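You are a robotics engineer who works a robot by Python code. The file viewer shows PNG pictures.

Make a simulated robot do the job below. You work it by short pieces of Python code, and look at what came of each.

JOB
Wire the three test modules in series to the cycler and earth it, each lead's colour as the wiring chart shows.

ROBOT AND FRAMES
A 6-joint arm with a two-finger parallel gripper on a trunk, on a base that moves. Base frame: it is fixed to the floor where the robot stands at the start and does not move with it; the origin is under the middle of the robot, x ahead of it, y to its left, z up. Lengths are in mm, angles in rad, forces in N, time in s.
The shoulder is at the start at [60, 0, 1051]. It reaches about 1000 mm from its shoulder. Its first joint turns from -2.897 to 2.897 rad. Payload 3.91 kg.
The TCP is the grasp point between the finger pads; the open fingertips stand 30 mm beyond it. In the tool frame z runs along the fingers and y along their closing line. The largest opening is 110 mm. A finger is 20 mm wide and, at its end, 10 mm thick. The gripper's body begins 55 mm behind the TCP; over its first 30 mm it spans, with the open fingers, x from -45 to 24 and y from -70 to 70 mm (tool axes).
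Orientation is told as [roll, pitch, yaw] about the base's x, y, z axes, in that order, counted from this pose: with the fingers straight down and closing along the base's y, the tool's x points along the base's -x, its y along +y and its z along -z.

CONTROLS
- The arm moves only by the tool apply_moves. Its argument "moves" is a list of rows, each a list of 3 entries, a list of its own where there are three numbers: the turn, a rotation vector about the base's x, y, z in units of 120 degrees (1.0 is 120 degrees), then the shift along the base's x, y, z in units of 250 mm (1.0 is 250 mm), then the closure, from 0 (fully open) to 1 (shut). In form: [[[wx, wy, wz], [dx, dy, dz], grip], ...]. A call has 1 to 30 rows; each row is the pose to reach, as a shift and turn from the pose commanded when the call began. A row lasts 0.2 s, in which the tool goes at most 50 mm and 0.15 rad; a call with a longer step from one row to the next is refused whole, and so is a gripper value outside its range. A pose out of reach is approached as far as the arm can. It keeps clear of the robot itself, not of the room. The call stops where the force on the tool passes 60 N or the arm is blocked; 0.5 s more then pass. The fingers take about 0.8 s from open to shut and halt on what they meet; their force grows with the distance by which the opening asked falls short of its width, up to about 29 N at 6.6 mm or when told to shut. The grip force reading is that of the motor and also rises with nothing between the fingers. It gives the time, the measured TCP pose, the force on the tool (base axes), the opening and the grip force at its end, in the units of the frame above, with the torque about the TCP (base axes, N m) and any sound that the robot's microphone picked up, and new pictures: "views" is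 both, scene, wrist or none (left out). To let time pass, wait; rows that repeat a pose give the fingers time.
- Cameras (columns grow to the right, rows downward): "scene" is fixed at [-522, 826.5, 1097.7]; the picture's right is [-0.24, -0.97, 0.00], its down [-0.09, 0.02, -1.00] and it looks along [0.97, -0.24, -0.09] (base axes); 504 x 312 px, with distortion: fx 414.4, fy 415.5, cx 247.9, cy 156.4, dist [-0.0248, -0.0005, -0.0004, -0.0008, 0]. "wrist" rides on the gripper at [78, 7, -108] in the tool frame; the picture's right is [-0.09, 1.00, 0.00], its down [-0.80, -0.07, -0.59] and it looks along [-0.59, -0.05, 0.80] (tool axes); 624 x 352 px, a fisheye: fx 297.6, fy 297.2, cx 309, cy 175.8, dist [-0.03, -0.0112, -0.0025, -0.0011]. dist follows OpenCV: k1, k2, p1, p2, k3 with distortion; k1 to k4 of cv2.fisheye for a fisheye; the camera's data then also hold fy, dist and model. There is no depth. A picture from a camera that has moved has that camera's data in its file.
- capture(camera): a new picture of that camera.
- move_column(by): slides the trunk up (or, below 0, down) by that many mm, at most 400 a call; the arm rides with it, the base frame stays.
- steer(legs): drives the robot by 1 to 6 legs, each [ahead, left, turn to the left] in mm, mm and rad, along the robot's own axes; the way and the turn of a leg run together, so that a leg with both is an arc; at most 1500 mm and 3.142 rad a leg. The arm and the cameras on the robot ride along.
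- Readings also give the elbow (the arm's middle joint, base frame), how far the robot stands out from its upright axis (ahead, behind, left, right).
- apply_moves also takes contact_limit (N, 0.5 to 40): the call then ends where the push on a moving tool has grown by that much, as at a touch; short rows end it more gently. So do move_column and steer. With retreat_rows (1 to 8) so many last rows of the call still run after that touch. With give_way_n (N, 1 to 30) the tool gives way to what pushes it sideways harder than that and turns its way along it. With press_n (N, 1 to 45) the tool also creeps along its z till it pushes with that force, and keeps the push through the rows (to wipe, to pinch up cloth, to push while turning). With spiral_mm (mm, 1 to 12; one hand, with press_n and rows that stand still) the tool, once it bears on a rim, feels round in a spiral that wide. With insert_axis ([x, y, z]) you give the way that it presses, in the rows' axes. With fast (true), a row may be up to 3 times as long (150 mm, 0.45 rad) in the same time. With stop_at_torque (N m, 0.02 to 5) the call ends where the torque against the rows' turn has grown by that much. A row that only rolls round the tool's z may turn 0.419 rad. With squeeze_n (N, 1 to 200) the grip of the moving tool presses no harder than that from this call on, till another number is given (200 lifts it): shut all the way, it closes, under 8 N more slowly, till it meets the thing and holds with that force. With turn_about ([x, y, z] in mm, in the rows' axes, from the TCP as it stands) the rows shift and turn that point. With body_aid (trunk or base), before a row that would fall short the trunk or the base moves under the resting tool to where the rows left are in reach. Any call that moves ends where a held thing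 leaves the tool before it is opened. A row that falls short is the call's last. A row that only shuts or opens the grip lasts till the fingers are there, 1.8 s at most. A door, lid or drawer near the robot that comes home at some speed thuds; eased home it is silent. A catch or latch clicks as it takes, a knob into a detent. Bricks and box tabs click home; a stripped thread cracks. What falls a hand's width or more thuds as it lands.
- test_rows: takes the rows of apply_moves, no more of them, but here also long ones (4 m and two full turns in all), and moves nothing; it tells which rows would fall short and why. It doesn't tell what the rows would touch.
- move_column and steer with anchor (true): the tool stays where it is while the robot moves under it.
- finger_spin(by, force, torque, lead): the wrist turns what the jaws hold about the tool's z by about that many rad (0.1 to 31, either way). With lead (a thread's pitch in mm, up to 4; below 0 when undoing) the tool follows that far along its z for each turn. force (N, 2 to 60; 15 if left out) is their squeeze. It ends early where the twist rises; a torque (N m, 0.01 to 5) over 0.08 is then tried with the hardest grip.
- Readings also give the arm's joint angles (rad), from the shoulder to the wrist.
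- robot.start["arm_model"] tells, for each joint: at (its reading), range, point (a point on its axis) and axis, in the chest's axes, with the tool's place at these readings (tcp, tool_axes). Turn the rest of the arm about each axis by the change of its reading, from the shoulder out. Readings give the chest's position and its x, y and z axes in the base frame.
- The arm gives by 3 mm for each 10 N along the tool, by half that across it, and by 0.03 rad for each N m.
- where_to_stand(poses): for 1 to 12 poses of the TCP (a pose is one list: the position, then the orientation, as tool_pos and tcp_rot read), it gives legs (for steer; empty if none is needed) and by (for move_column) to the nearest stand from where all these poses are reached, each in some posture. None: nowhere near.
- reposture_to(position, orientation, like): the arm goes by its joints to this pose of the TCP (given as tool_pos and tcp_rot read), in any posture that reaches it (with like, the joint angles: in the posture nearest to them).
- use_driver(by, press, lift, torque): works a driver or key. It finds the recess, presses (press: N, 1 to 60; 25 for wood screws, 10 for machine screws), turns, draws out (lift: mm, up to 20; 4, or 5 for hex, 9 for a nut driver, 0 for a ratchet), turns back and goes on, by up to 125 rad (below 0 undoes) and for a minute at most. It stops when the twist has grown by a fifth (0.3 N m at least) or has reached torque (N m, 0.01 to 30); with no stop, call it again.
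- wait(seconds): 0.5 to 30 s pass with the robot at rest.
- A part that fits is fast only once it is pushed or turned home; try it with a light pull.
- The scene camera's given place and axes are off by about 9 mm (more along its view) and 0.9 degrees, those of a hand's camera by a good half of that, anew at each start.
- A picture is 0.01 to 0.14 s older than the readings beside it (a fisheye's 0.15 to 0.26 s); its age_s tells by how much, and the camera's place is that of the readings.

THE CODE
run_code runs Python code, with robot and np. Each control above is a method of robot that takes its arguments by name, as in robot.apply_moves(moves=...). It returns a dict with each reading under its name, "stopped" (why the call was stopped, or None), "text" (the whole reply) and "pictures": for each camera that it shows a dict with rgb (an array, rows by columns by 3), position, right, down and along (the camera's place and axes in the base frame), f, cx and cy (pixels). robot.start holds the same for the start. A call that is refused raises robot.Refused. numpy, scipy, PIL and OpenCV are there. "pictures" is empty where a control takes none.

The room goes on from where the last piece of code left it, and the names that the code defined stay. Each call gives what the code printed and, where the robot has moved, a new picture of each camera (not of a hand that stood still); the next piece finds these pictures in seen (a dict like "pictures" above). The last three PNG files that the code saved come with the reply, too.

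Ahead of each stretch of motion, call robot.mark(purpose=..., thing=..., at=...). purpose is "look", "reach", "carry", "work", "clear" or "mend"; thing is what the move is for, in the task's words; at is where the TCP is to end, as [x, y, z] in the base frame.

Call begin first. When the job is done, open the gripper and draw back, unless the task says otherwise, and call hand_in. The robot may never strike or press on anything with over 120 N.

Request:
begin()

```text
The code runs in /workdir/runs/start0.
time: 0.0
tool_pos: [371.0, 109.4, 1174.3]
tcp_rot: [0.0, 0.0, 0.001]
ft_force: [-0.4, 0.3, 0.5]
moment: [0.01, -0.01, -0.02]
width: 110.0
gripper_force: 0.0
joint angles: [-0.536, 0.056, 0.0, 1.67, 0.0, 1.417, 0.536]
elbow: [37.8, -14.7, 1481.6]
trunk travel left (down, up): [-466.0, 74.0]
robot x, y, heading: [-2.9, 0.3, -0.005]
stands out: [419.0, 280.0, 280.0, 280.0]
chest position: [-0.1, 0.4, 1050.0]
chest axes: [[1.0, 0.0, -0.0001], [0.0, 1.0, -0.0003], [0.0001, 0.0003, 1.0]]
at 0 s; pictures: scene, wrist
```

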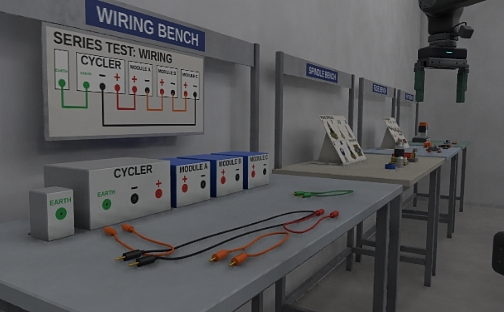

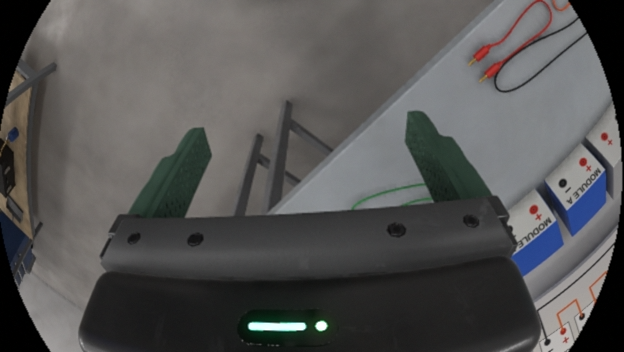

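```python
from PIL import Image
import cv2, json
s=robot.start
for k,v in s.items():
    if k!='pictures': print(k, v)
for c,p in s['pictures'].items():
    print(c,{k:v for k,v in p.items() if k!='rgb'})
def up(p,name,box=None,f=3):
    im=Image.fromarray(np.asarray(p['rgb'] if isinstance(p,dict) else p).astype(np.uint8))
    if box: im=im.crop(box)
    im=im.resize((int(im.width*f),int(im.height*f)),Image.BICUBIC); im.save(name)
up(s['pictures']['scene'],'a.png',None,3)
up(s['pictures']['scene'],'b.png',(30,15,220,150),8)
up(s['pictures']['wrist'],'c.png',None,2.5)
```

```text
stopped None
text time: 0.0
tool_pos: [371.0, 109.4, 1174.3]
tcp_rot: [0.0, 0.0, 0.001]
ft_force: [-0.4, 0.3, 0.5]
moment: [0.01, -0.01, -0.02]
width: 110.0
gripper_force: 0.0
joint angles: [-0.536, 0.056, 0.0, 1.67, 0.0, 1.417, 0.536]
elbow: [37.8, -14.7, 1481.6]
trunk travel left (down, up): [-466.0, 74.0]
robot x, y, heading: [-2.9, 0.3, -0.005]
stands out: [419.0, 280.0, 280.0, 280.0]
chest position: [-0.1, 0.4, 1050.0]
chest axes: [[1.0, 0.0, -0.0001], [0.0, 1.0, -0.0003], [0.0001, 0.0003, 1.0]]
time 0.0
tool_pos [371.0, 109.4, 1174.3]
tcp_rot [0.0, 0.0, 0.001]
ft_force [-0.4, 0.3, 0.5]
moment [0.01, -0.01, -0.02]
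width 110.0
gripper_force 0.0
joint angles [-0.536, 0.056, 0.0, 1.67, 0.0, 1.417, 0.536]
elbow [37.8, -14.7, 1481.6]
trunk travel left (down, up) [-466.0, 74.0]
robot x, y, heading [-2.9, 0.3, -0.005]
stands out [419.0, 280.0, 280.0, 280.0]
chest position [-0.1, 0.4, 1050.0]
chest axes [[1.0, 0.0, -0.0001], [0.0, 1.0, -0.0003], [0.0001, 0.0003, 1.0]]
arm_model {'at': [-0.53547, 0.05533, 0.0, 1.66958, 0.0, 1.41668, 0.53564], 'range': [[-2.86234, 2.86234], [-1.46608, 2.05949], [0.0, 0.0], [0.03491, 2.6529], [-2.86234, 2.86234], [-2.00713, 2.00713], [-3.00197, 3.00197]], 'point': [[59.9, -0.2, -179.9], [59.9, -0.3, 0.1], [66.0, 3.3, 128.9], [37.4, -13.8, 432.2], [128.7, 40.4, 365.2], [369.9, 107.9, 327.6], [370.0, 107.9, 257.6]], 'axis': [[0.0001, 0.0003, -1.0], [-0.5103, 0.86, 0.0002], [0.0, 0.0, 0.0], [-0.5103, 0.86, 0.0002], [0.8498, 0.5043, -0.1533], [-0.5103, 0.86, 0.0001], [0.0002, 0.0002, -1.0]], 'slides': [False, False, False, False, False, False, False], 'tcp': [370.0, 108.0, 122.6], 'tool_axes': [[-1.0, 0.0001, -0.0002], [0.0001, 1.0, 0.0002], [0.0002, 0.0002, -1.0]]}
scene {'position': array([-522. ,  826.5, 1097.7]), 'right': array([-0.2438, -0.9698,  0.    ]), 'down': array([-0.0865,  0.0217, -0.996 ]), 'along': array([ 0.966 , -0.2428, -0.0891]), 'f': 414.4, 'cx': 247.9, 'cy': 156.4, 'fy': 415.5, 'dist': array([-0.0248, -0.0005, -0.0004, -0.0008,  0.    ]), 'model': 'radial', 'age_s': 0.091}
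wrist {'position': array([ 291.4,  116.6, 1282.3]), 'right': array([ 0.0885,  0.9961, -0.0016]), 'down': array([ 0.8006, -0.0701,  0.5951]), 'along': array([ 0.5927, -0.0539, -0.8037]), 'f': 297.6, 'cx': 309.0, 'cy': 175.8, 'fy': 297.2, 'dist': array([-0.03  , -0.0112, -0.0025, -0.0011]), 'model': 'fisheye', 'age_s': 0.239}
at 0 s; pictures: a.png, b.png, c.png
```

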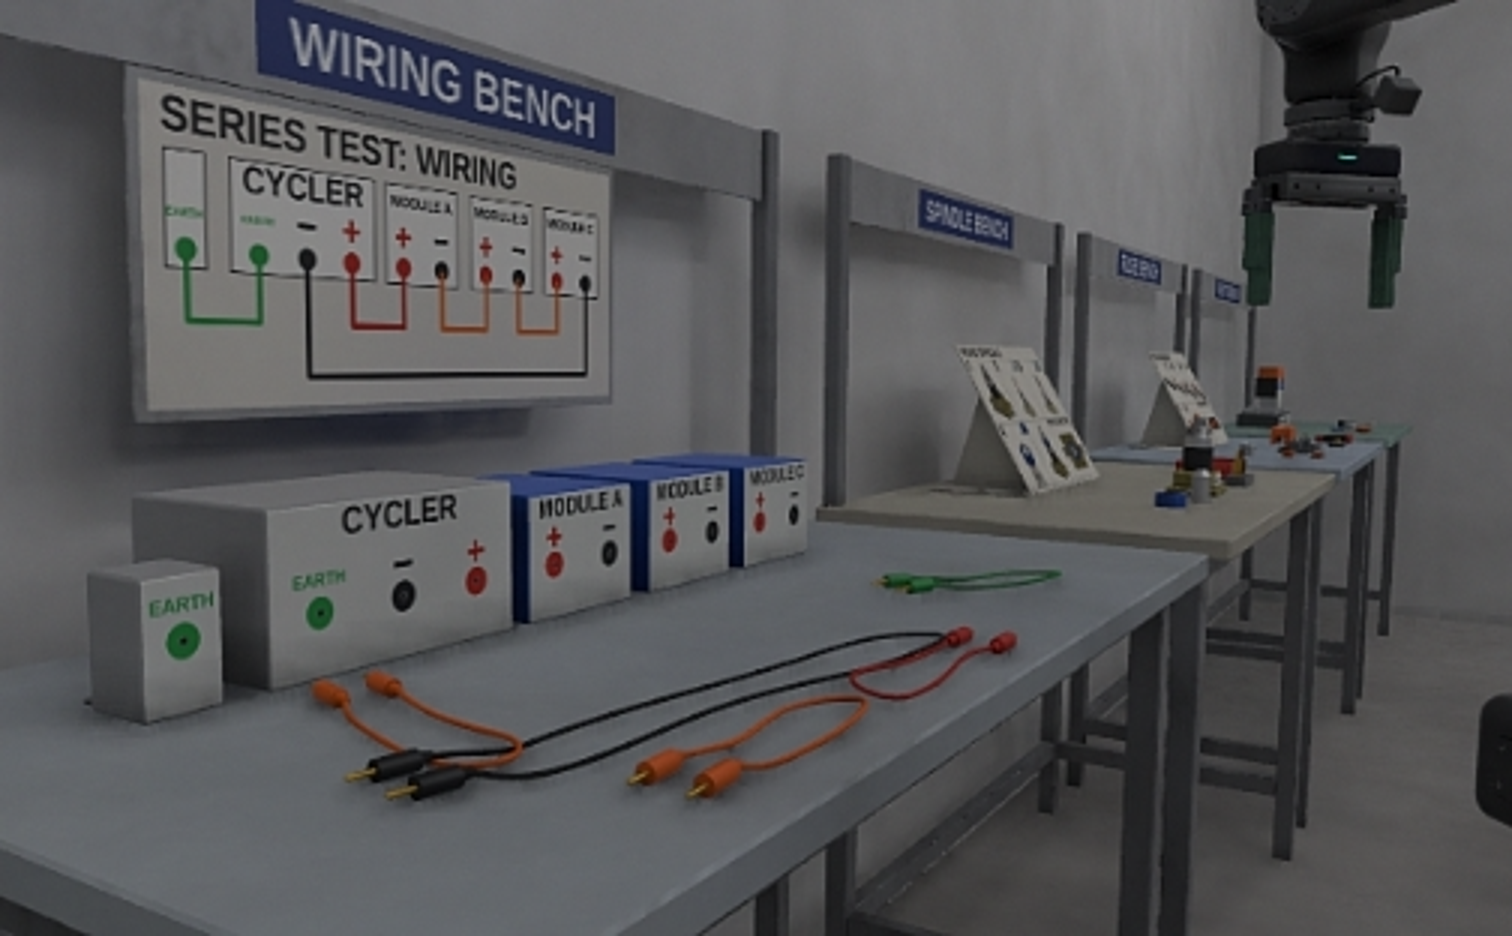

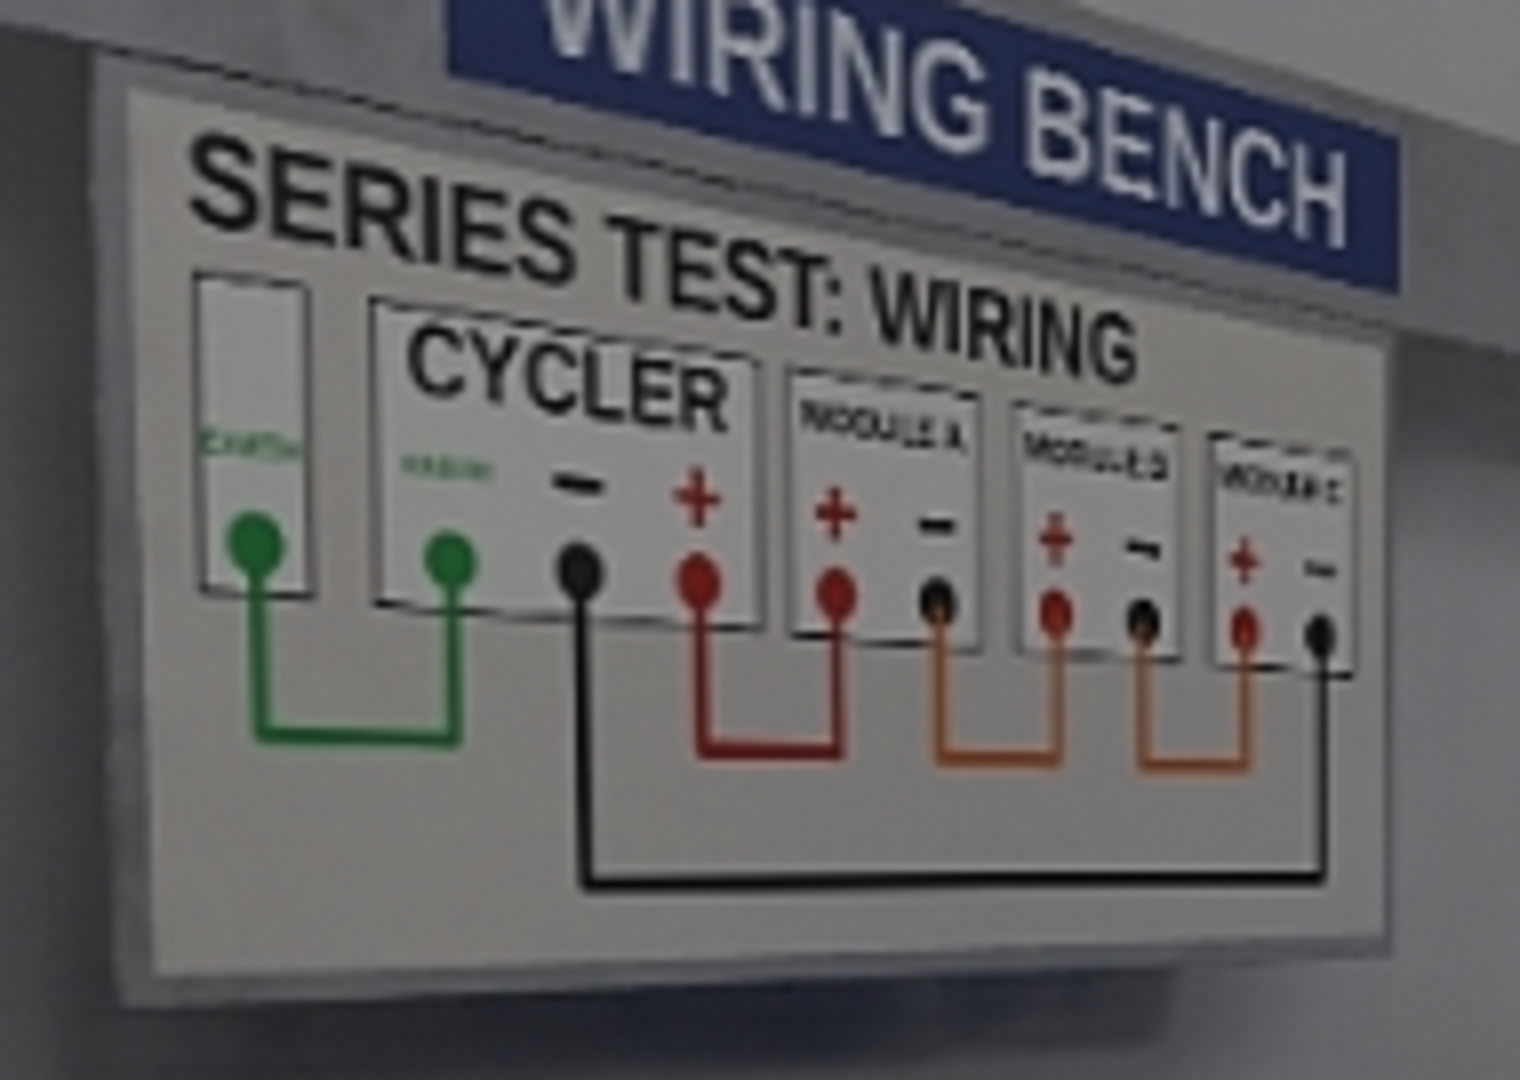

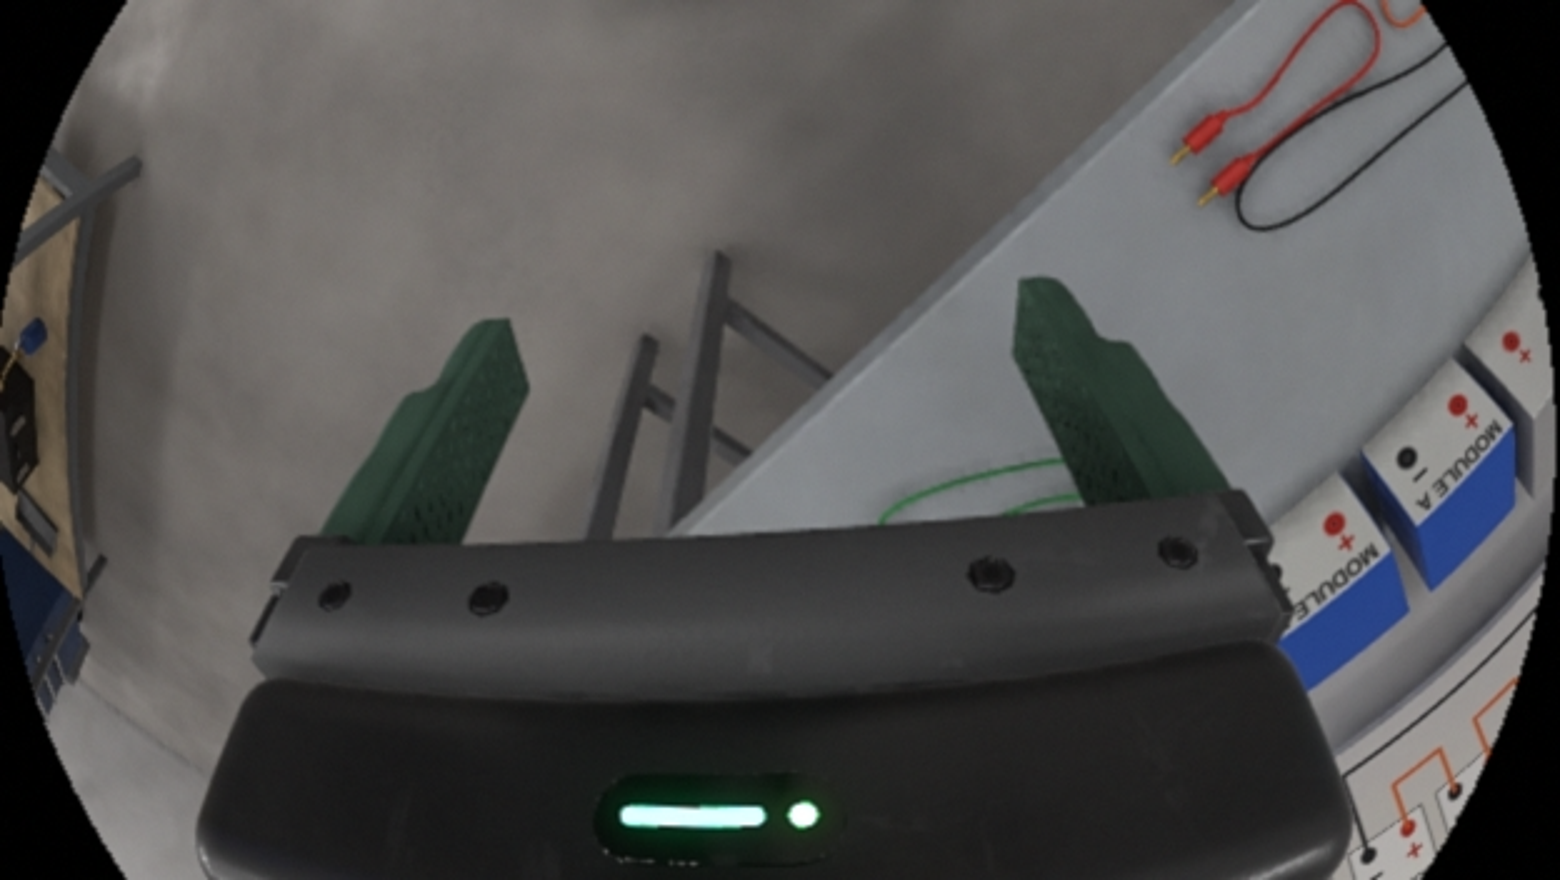

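```python
from scipy.spatial.transform import Rotation as Rot
from scipy.optimize import least_squares
np.set_printoptions(precision=3,suppress=True,linewidth=160)
def camR(p): 
    R=np.stack([p['right'],p['down'],p['along']],1).astype(float)
    U,_,V=np.linalg.svd(R); return U@V
def Kof(p): return np.array([[p['f'],0,p['cx']],[0,p['fy'],p['cy']],[0,0,1.]])
def raycam(p,uv):
    uv=np.array(uv,float).reshape(-1,2)
    if p['model']=='fisheye':
        x=(uv[:,0]-p['cx'])/p['f']; y=(uv[:,1]-p['cy'])/p['fy']
        td=np.hypot(x,y); k=p['dist']; t=td.copy()
        for i in range(20):
            t=t-(t*(1+k[0]*t**2+k[1]*t**4+k[2]*t**6+k[3]*t**8)-td)/(1+3*k[0]*t**2+5*k[1]*t**4+7*k[2]*t**6+9*k[3]*t**8)
        sc=np.sin(t)/np.maximum(td,1e-9)
        return np.stack([x*sc,y*sc,np.cos(t)],1)
    n=cv2.undistortPoints(uv.reshape(-1,1,2),Kof(p),np.array(p['dist'],float)).reshape(-1,2)
    d=np.c_[n,np.ones(len(n))]; return d/np.linalg.norm(d,axis=1)[:,None]
def ray(p,uv):
    d=raycam(p,uv)@camR(p).T
    return np.array(p['position'],float), d[0] if np.ndim(uv)==1 else d
def projc(p,c):
    c=np.array(c,float).reshape(-1,3)
    if p['model']=='fisheye':
        r=np.hypot(c[:,0],c[:,1]); t=np.arctan2(r,c[:,2]); k=p['dist']
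        td=t*(1+k[0]*t**2+k[1]*t**4+k[2]*t**6+k[3]*t**8); s_=td/np.maximum(r,1e-9)
        return np.stack([p['cx']+p['f']*c[:,0]*s_,p['cy']+p['fy']*c[:,1]*s_],1)
    return cv2.projectPoints(c,np.zeros(3),np.zeros(3),Kof(p),np.array(p['dist'],float))[0].reshape(-1,2)
def proj(p,X):
    X=np.array(X,float); o=projc(p,(X.reshape(-1,3)-p['position'])@camR(p))
    return o[0] if X.ndim==1 else o
def onz(p,uv,z):
    o,d=ray(p,uv); 
    if d.ndim==1: return o+d*(z-o[2])/d[2]
    return o+d*((z-o[2])/d[:,2])[:,None]
def tri(obs):
    A=np.zeros((3,3));b=np.zeros(3)
    for p,uv in obs:
        o,d=ray(p,uv); M=np.eye(3)-np.outer(d,d); A+=M;b+=M@o
    X=np.linalg.solve(A,b)
    return X,[np.round(proj(p,X)-uv,1) for p,uv in obs]
S0=s['pictures']['scene'];W0=s['pictures']['wrist']
def sc(x,y): return ((x+.5)/3-.5,(y+.5)/3-.5)
def wr(x,y): return ((x+.5)/2.5-.5,(y+.5)/2.5-.5)
for n,a,b in [('cy+',(476,580),(1511,342)),('A+',(554,564),(1458,405)),('A-',(610,552),(1407,458)),('B+',(670,540),(1334,524)),('red1',(1003,642),(1205,132)),('red2',(960,635),(1233,175))]:
    print(n,tri([(S0,sc(*a)),(W0,wr(*b))]))
up(S0,'a.png',(90,205,270,285),8)
up(S0,'b.png',(200,175,380,275),8)
up(W0,'c.png',(450,0,624,110),8)
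```

```text
cy+ (array([513.543, 792.792, 912.566]), [array([0.8, 1.5]), array([1.1, 1.1])])
A+ (array([582.618, 722.196, 912.02 ]), [array([0.8, 1.4]), array([1.1, 1.2])])
A- (array([637.771, 664.281, 912.391]), [array([0.7, 1.3]), array([1.1, 1.2])])
B+ (array([707.505, 593.341, 911.428]), [array([0.7, 1.2]), array([1.1, 1.2])])
red1 (array([383.084, 381.194, 868.64 ]), [array([1. , 0.7]), array([1.4, 1.2])])
red2 (array([410.239, 406.982, 869.897]), [array([0.9, 0.7]), array([1.2, 1.1])])
at 0 s; pictures: a.png, b.png, c.png
```

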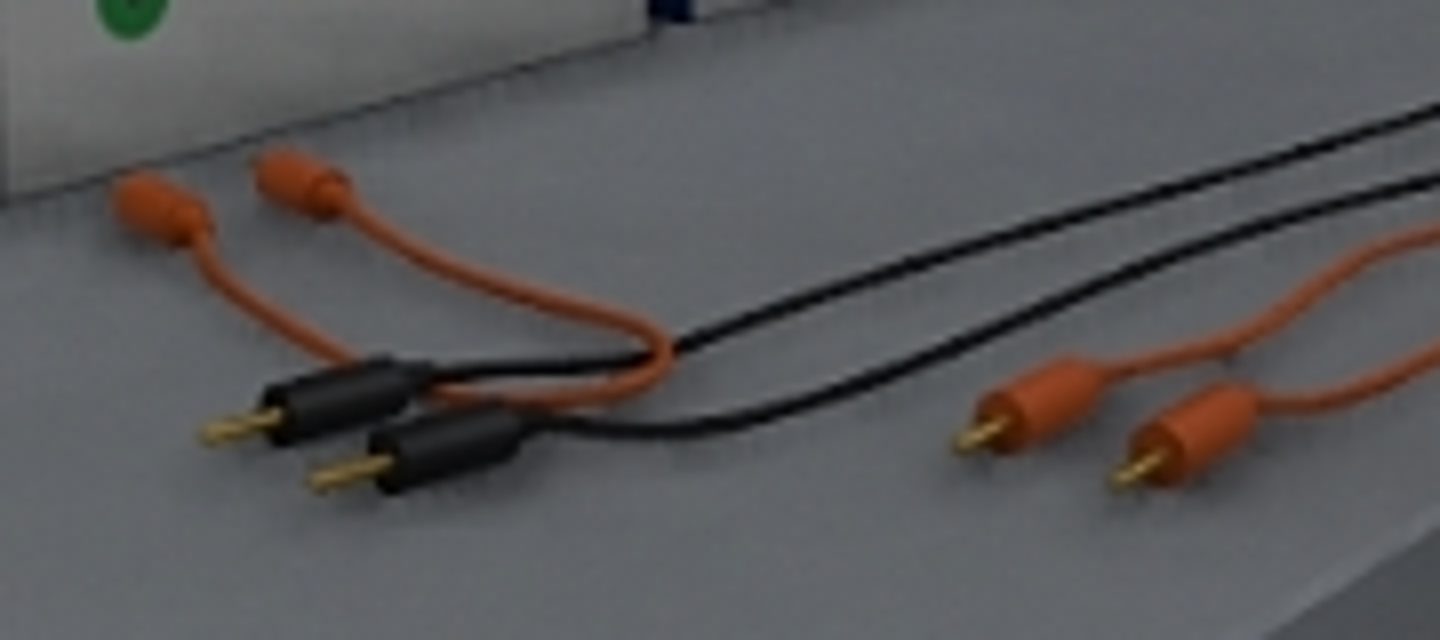

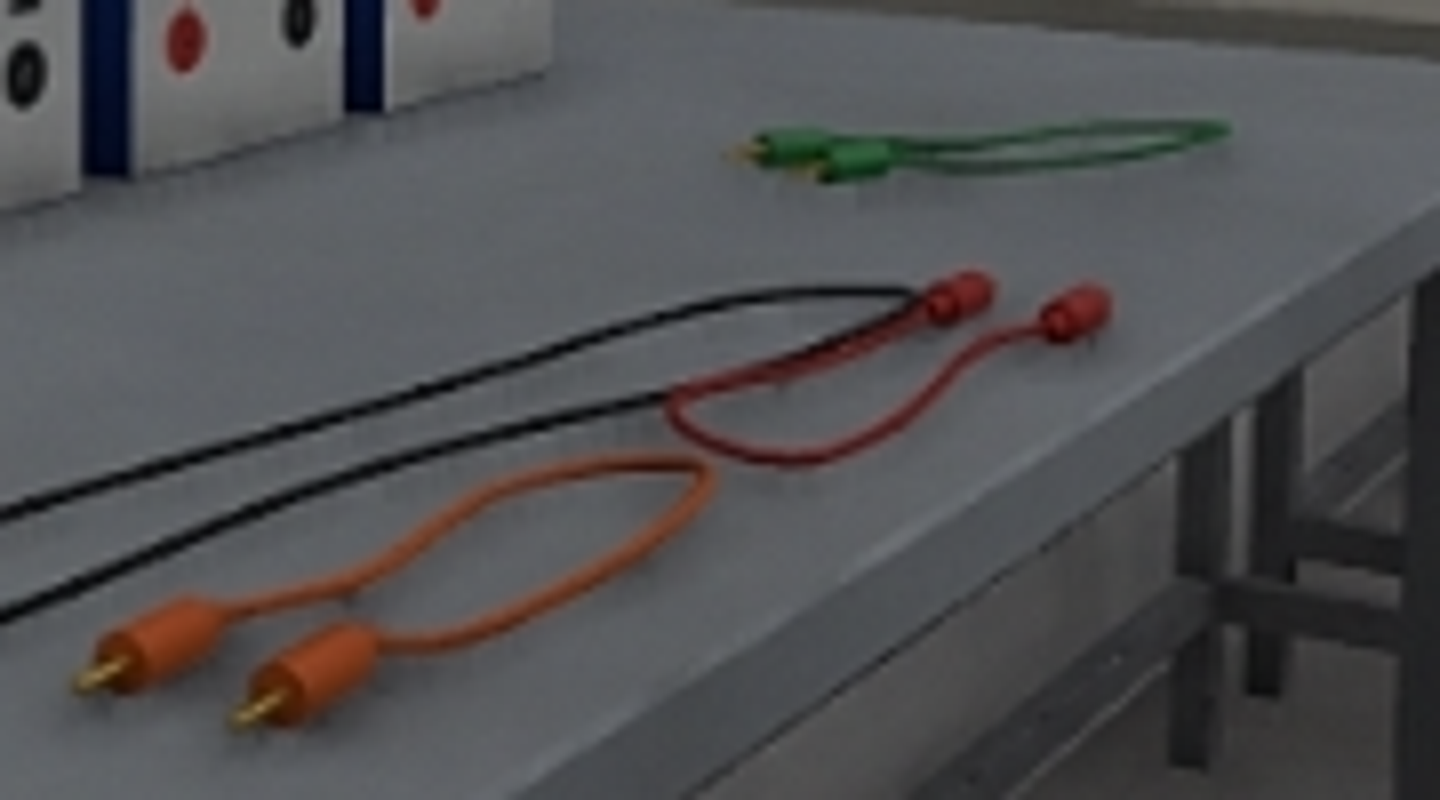

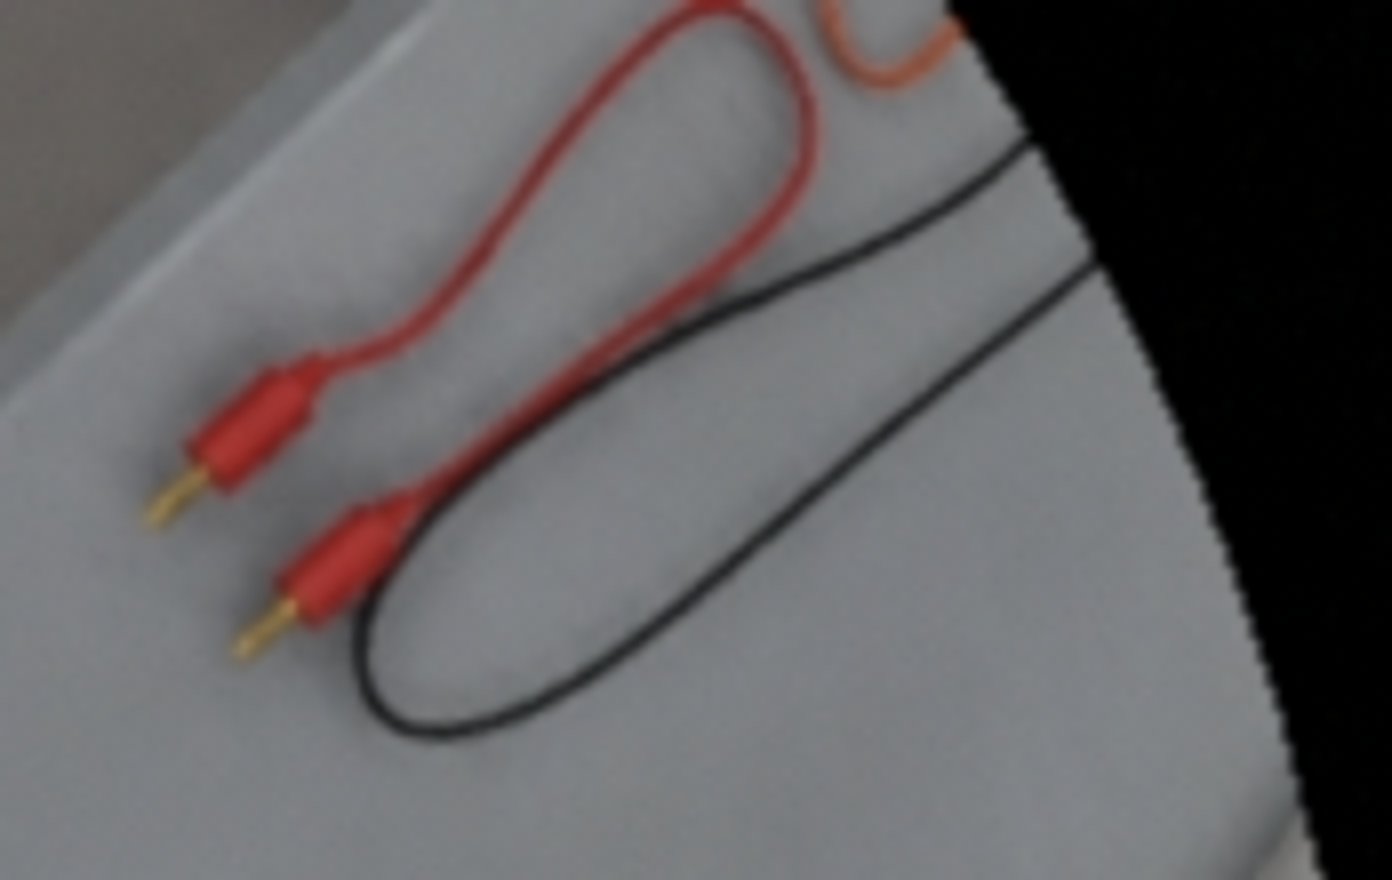

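```python
TH=np.arctan2(193.96,199.45); print(TH,np.degrees(TH))
def Rz(a): return Rot.from_rotvec([0,0,a]).as_matrix()
RB=Rz(TH)
def B(X): return np.array(X,float)@RB      # base->bench
def Wd(X): return np.array(X,float)@RB.T   # bench->base
from PIL import ImageDraw
def topdown(p,z,name,ur=(400,1200),vr=(-500,750),sc_=1.2,grid=100):
    # image: up = +u , left = +v
    us=np.arange(ur[1],ur[0],-1/sc_); vs=np.arange(vr[1],vr[0],-1/sc_)
    V,U=np.meshgrid(vs,us); P=Wd(np.stack([U,V,np.full_like(U,z)],-1).reshape(-1,3))
    uv=proj(p,P).reshape(*U.shape,2).astype(np.float32)
    im=cv2.remap(np.asarray(p['rgb']).astype(np.uint8),uv[...,0],uv[...,1],cv2.INTER_CUBIC)
    raw=im.copy()
    im=Image.fromarray(im); d=ImageDraw.Draw(im,'RGBA')
    if grid:
        for u in np.arange(np.ceil(ur[0]/grid)*grid,ur[1],grid):
            y=(ur[1]-u)*sc_; d.line([(0,y),(im.width,y)],fill=(255,255,0,70)); d.text((2,y),str(int(u)),fill=(255,255,0,255))
        for v in np.arange(np.ceil(vr[0]/grid)*grid,vr[1],grid):
            x=(vr[1]-v)*sc_; d.line([(x,0),(x,im.height)],fill=(255,255,0,70)); d.text((x+2,2),str(int(v)),fill=(255,255,0,255))
    if name: im.save(name)
    return raw
topdown(S0,865,'a.png'); topdown(W0,865,'b.png')
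for n,a in [('tablecorner',(1207,556)),('edge',(640,920)),('earthbox',(146,723)),('earthbox',(222,703)),('cyc',(273,689)),('cyc',(512,626)),('C',(806,552))]:
    print(n,B(onz(S0,sc(*a),861)))
def onplane(p,uv,u):
    o,d=ray(p,uv);o=B(o);d=B(d); return o+d*(u-o[0])/d[0]
print(B([513.543, 792.792, 912.566]),B([707.505, 593.341, 911.428]))
for n,a in [('E',(183,640)),('cE',(319,612)),('c-',(403,595)),('c+',(476,580)),('A+',(554,564)),('A-',(610,552)),('B+',(670,540)),('B-',(712,531)),('C+',(760,522)),('C-',(794,515))]:
    print(n,onplane(S0,sc(*a),921))
```

```text
0.7714441620541334 44.20049461570817
tablecorner [ 504.699 -598.949  861.   ]
edge [506.122 548.338 861.   ]
earthbox [951.109 489.117 861.   ]
earthbox [950.934 432.353 861.   ]
cyc [952.104 389.479 861.   ]
cyc [951.284 137.562 861.   ]
C [ 934.459 -373.858  861.   ]
[920.873 210.329 912.566] [920.874 -67.883 911.428]
E [921.    479.757 918.075]
cE [921.    371.866 917.655]
c- [921.    292.31  917.098]
c+ [921.    212.865 916.714]
A+ [921.    114.781 916.202]
A- [921.     34.001 916.257]
B+ [921.    -64.364 915.442]
B- [ 921.    -141.955  915.436]
C+ [ 921.    -241.2    913.957]
C- [ 921.    -319.513  913.53 ]
at 0 s; pictures: a.png, b.png
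```

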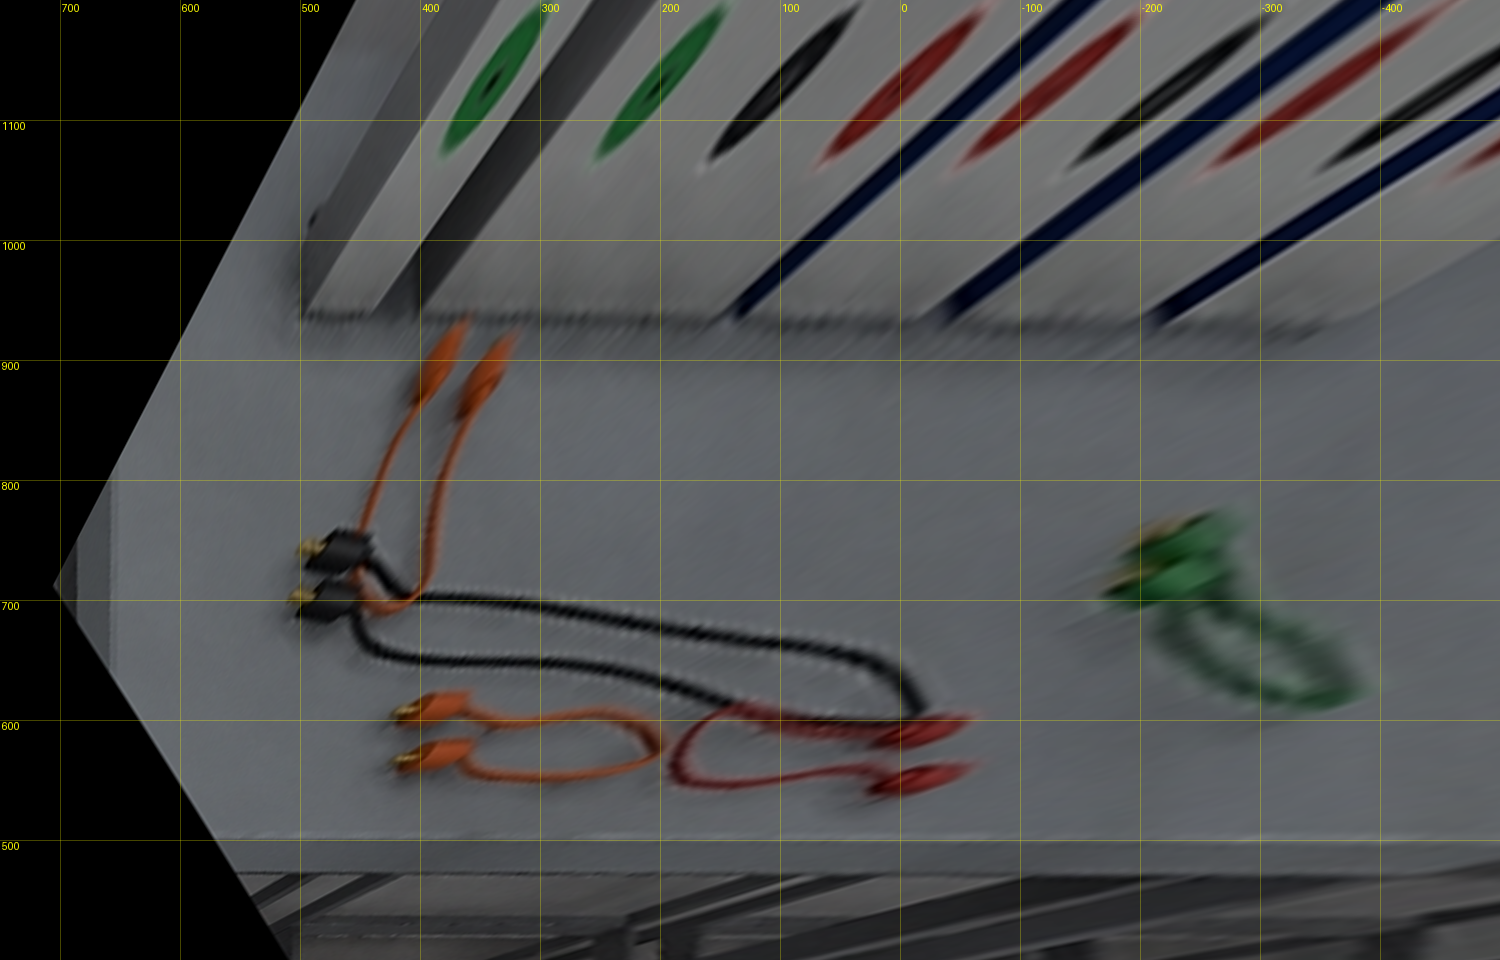

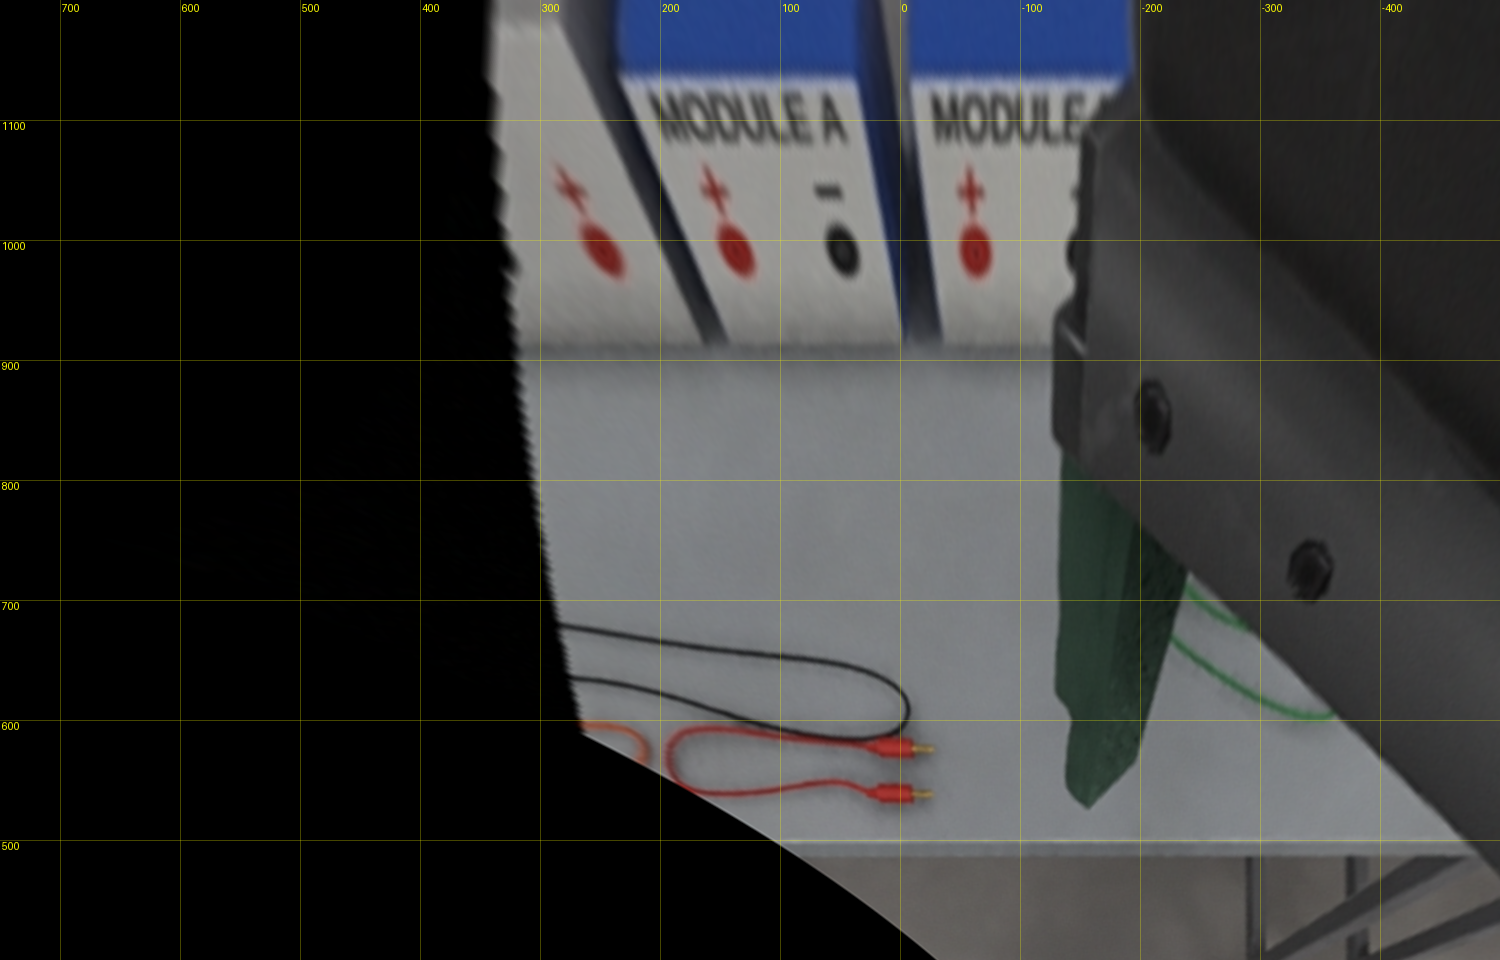

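```python
for n,a in [('cyc top',(268,511)),('cyc top',(509,479)),('cyc bot',(273,689)),('cyc bot',(512,626)),('A top',(529,494)),('A bot',(530,622)),('E top',(141,581)),('E bot',(146,723))]:
    print(n,onplane(S0,sc(*a),921))
AM=s['arm_model']; IDX=[0,1,3,4,5,6]
def fk(q,allp=False):
    R=np.eye(3);t=np.zeros(3);pts=[]
    for i in range(7):
        ax=np.array(AM['axis'][i]);pt=np.array(AM['point'][i])
        pts.append(R@pt+t)
        if np.linalg.norm(ax)<.5: continue
        Ri=Rot.from_rotvec(ax/np.linalg.norm(ax)*(q[i]-AM['at'][i])).as_matrix()
        t=t+R@(pt-Ri@pt);R=R@Ri
    P=R@np.array(AM['tcp'])+t; Rt=R@np.array(AM['tool_axes']).T
    return (P,Rt,pts) if allp else (P,Rt)
def ik(P,R,q0=None):
    q0=np.array(AM['at'] if q0 is None else q0,float)
    def f(x):
        q=np.zeros(7);q[IDX]=x;p,r=fk(q)
        return np.r_[(p-P)/100,Rot.from_matrix(r@R.T).as_rotvec()]
    r=least_squares(f,q0[IDX]);q=np.zeros(7);q[IDX]=r.x
    return q,np.linalg.norm(r.fun)
R0=np.diag([-1.,1,-1])
def Ry(a): return Rot.from_rotvec([0,a,0]).as_matrix()
AL=np.radians(20)
def Rb(psi,al=None): return Rz(psi)@Ry(-(AL if al is None else al))@R0   # tool axes in bench frame
for stand in [(160,80,1050)]:
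    for n,P,psi in [('E',(897,480,933),0),('mid',(897,80,933),0),('C-',(897,-325,933),0),('red',(540,12,890),-1.57),('or1',(565,392,890),1.57),('or2',(860,400,890),-.3),('blk',(690,485,890),1.1),('grn',(740,-220,890),.7),('x',(600,100,890),-2.5),('x',(600,100,890),0),('x',(600,100,1000),0)]:
        print(n,*ik(np.array(P)-stand,Rb(psi)))
up(W0,'a.png',(110,100,230,230),8);up(W0,'b.png',(390,90,510,220),8);up(S0,'c.png',(400,0,504,110),9)
```

```text
cyc top [921.    411.791 994.44 ]
cyc top [921.    171.178 996.625]
cyc bot [921.    412.989 870.815]
cyc bot [921.    170.659 870.567]
A top [921.    146.349 981.607]
A bot [921.    147.724 869.88 ]
E top [921.    506.753 960.514]
E bot [921.    507.9   870.514]
E [-0.67   1.209  0.     0.616 -0.247  1.052  0.764] 3.8841853665912846e-12
mid [-0.108  0.932  0.     1.165 -0.058  0.698  0.145] 1.7062728523782165e-15
C- [ 0.5    1.204  0.     0.545  0.186  1.09  -0.561] 2.1243473572665307e-15
red [-0.15   0.629  0.     2.21  -0.8    0.491  2.466] 4.18348315573149e-15
or1 [-0.747  0.713  0.     1.713  0.517  0.533 -1.247] 1.1044447766373594e-12
or2 [-0.628  1.116  0.     0.972 -0.366  0.873  1.139] 8.149022580301905e-14
blk [-0.779  0.908  0.     1.328  0.198  0.582 -0.469] 1.3013273200107323e-15
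grn [ 0.534  0.94   0.     1.21   0.419  0.915 -1.479] 2.359966954249436e-15
x [-0.289  0.753  0.     1.762 -0.145  0.961  2.892] 1.7313294748098718e-10
x [-0.214  0.615  0.     2.177 -0.524  0.051  0.727] 0.060077974786950254
x [-0.271  0.299  0.     2.071 -0.216  0.444  0.451] 2.621582517250215e-14
at 0 s; pictures: a.png, b.png, c.png
```

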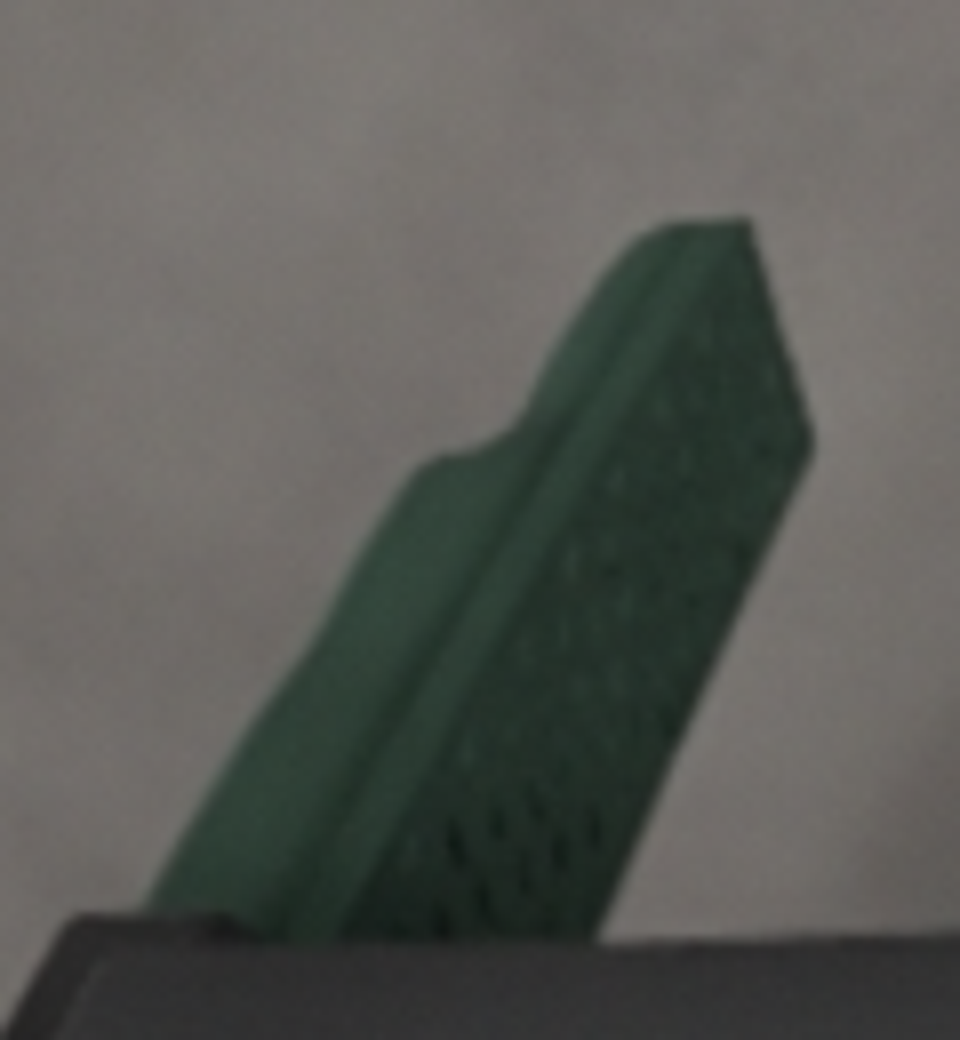

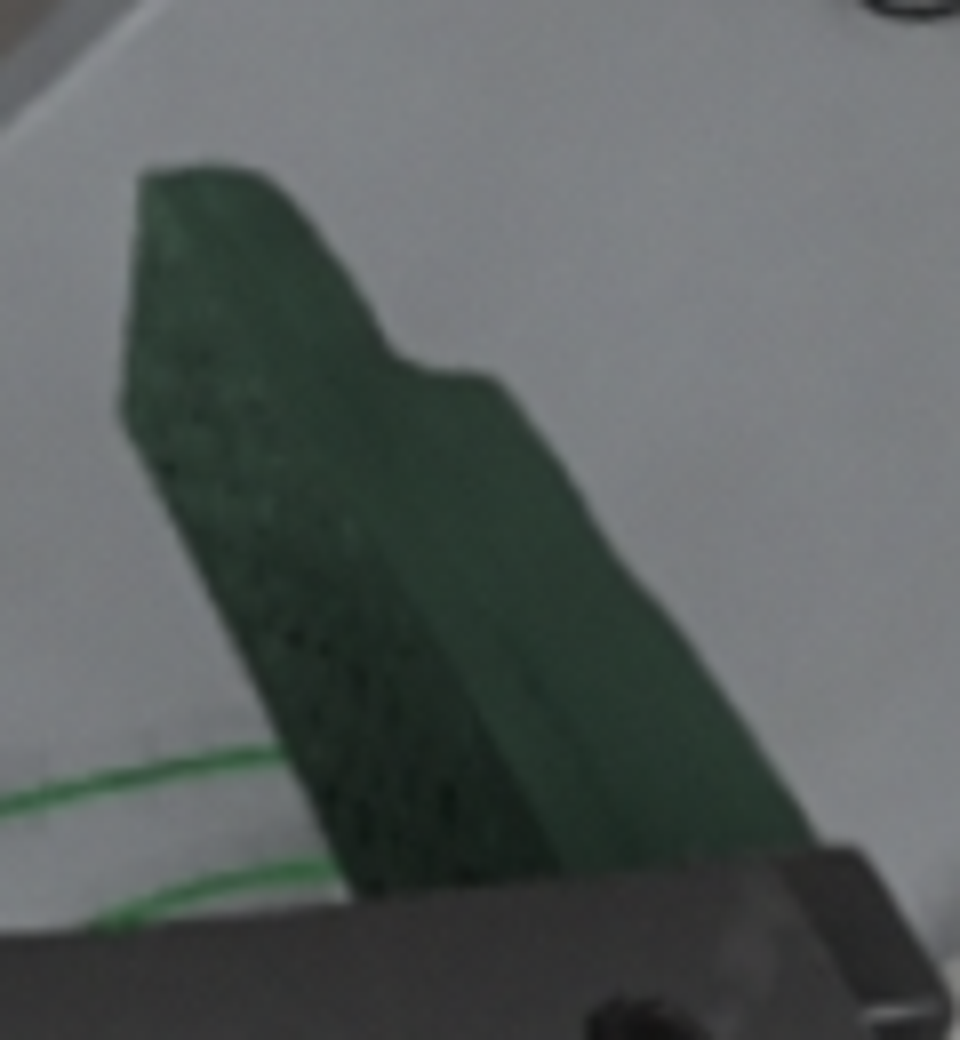

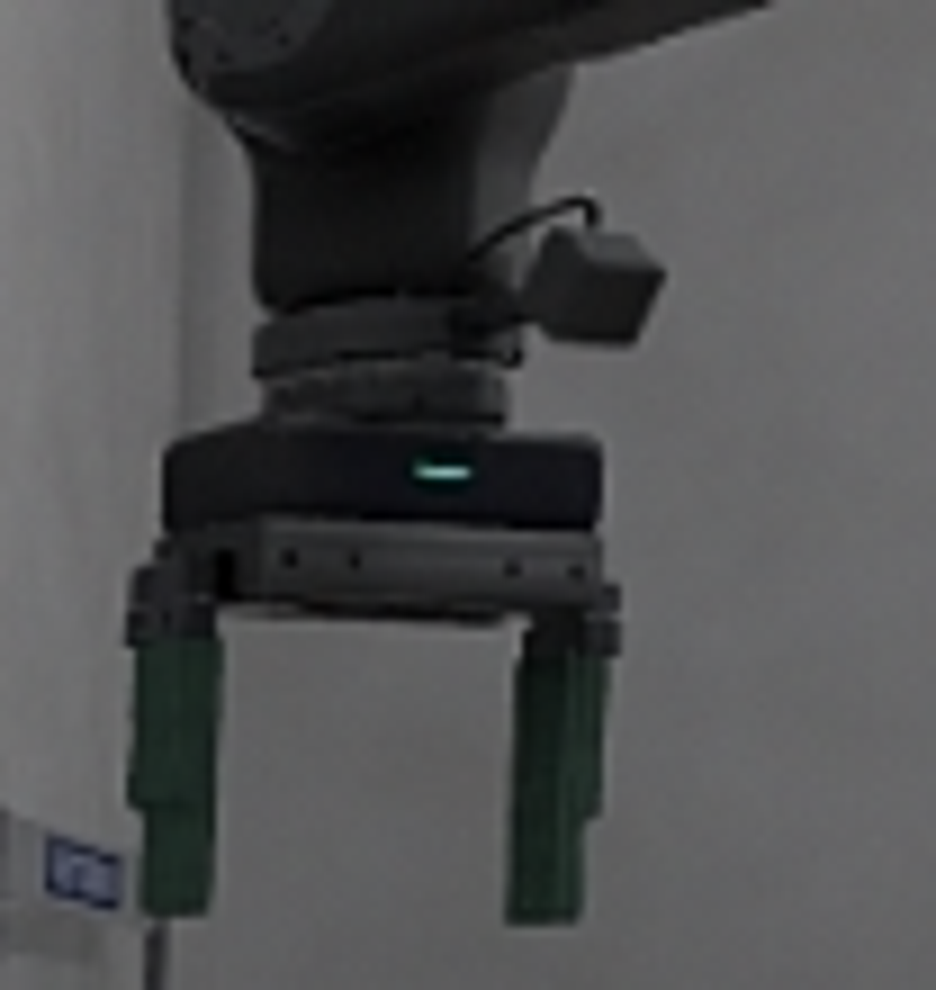

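```python
D=Wd([160,80,0])[:2]; th=TH
V=np.array([[np.sin(th),-(1-np.cos(th))],[1-np.cos(th),np.sin(th)]])/th
al=np.linalg.solve(V,D); print(D,al)
robot.mark(purpose='reach',thing='leads on the wiring bench',at=[float(x) for x in Wd([531,189,1174])])
r=robot.steer(legs=[[float(al[0]),float(al[1]),float(th)]])
print(r['text']); print(B(r['chest position']))
c=robot.capture(camera='wrist'); print(c['text']); W1=c['pictures']['wrist']; r1=r
print({k:v for k,v in W1.items() if k!='rgb'})
topdown(W1,865,'a.png')
```

```text
[ 58.931 168.9  ] [121.127 137.708]
time: 2.5
tool_pos: [249.2, 503.3, 1173.7]
tcp_rot: [0.001, 0.001, 0.77]
ft_force: [-0.2, -0.2, 0.3]
moment: [-0.02, -0.03, -0.01]
width: 110.0
gripper_force: 0.0
joint angles: [-0.536, 0.056, 0.0, 1.669, 0.0, 1.417, 0.536]
elbow: [94.0, 183.4, 1483.6]
trunk travel left (down, up): [-466.0, 74.0]
robot x, y, heading: [58.6, 168.9, 0.771]
stands out: [419.0, 280.0, 280.0, 280.0]
chest position: [58.5, 168.5, 1051.6]
chest axes: [[0.7173, 0.6968, 0.0], [-0.6968, 0.7173, -0.0001], [-0.0001, 0.0, 1.0]]
[ 159.412   80.014 1051.6  ]
taken
{'position': array([ 186.6,  454.3, 1282.4]), 'right': array([-0.631,  0.775, -0.   ]), 'down': array([0.623, 0.508, 0.595]), 'along': array([ 0.461,  0.375, -0.804]), 'f': 297.6, 'cx': 309.0, 'cy': 175.8, 'fy': 297.2, 'dist': array([-0.03 , -0.011, -0.003, -0.001]), 'model': 'fisheye', 'age_s': 0.229}
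at 3 s; pictures: scene, wrist, a.png
```

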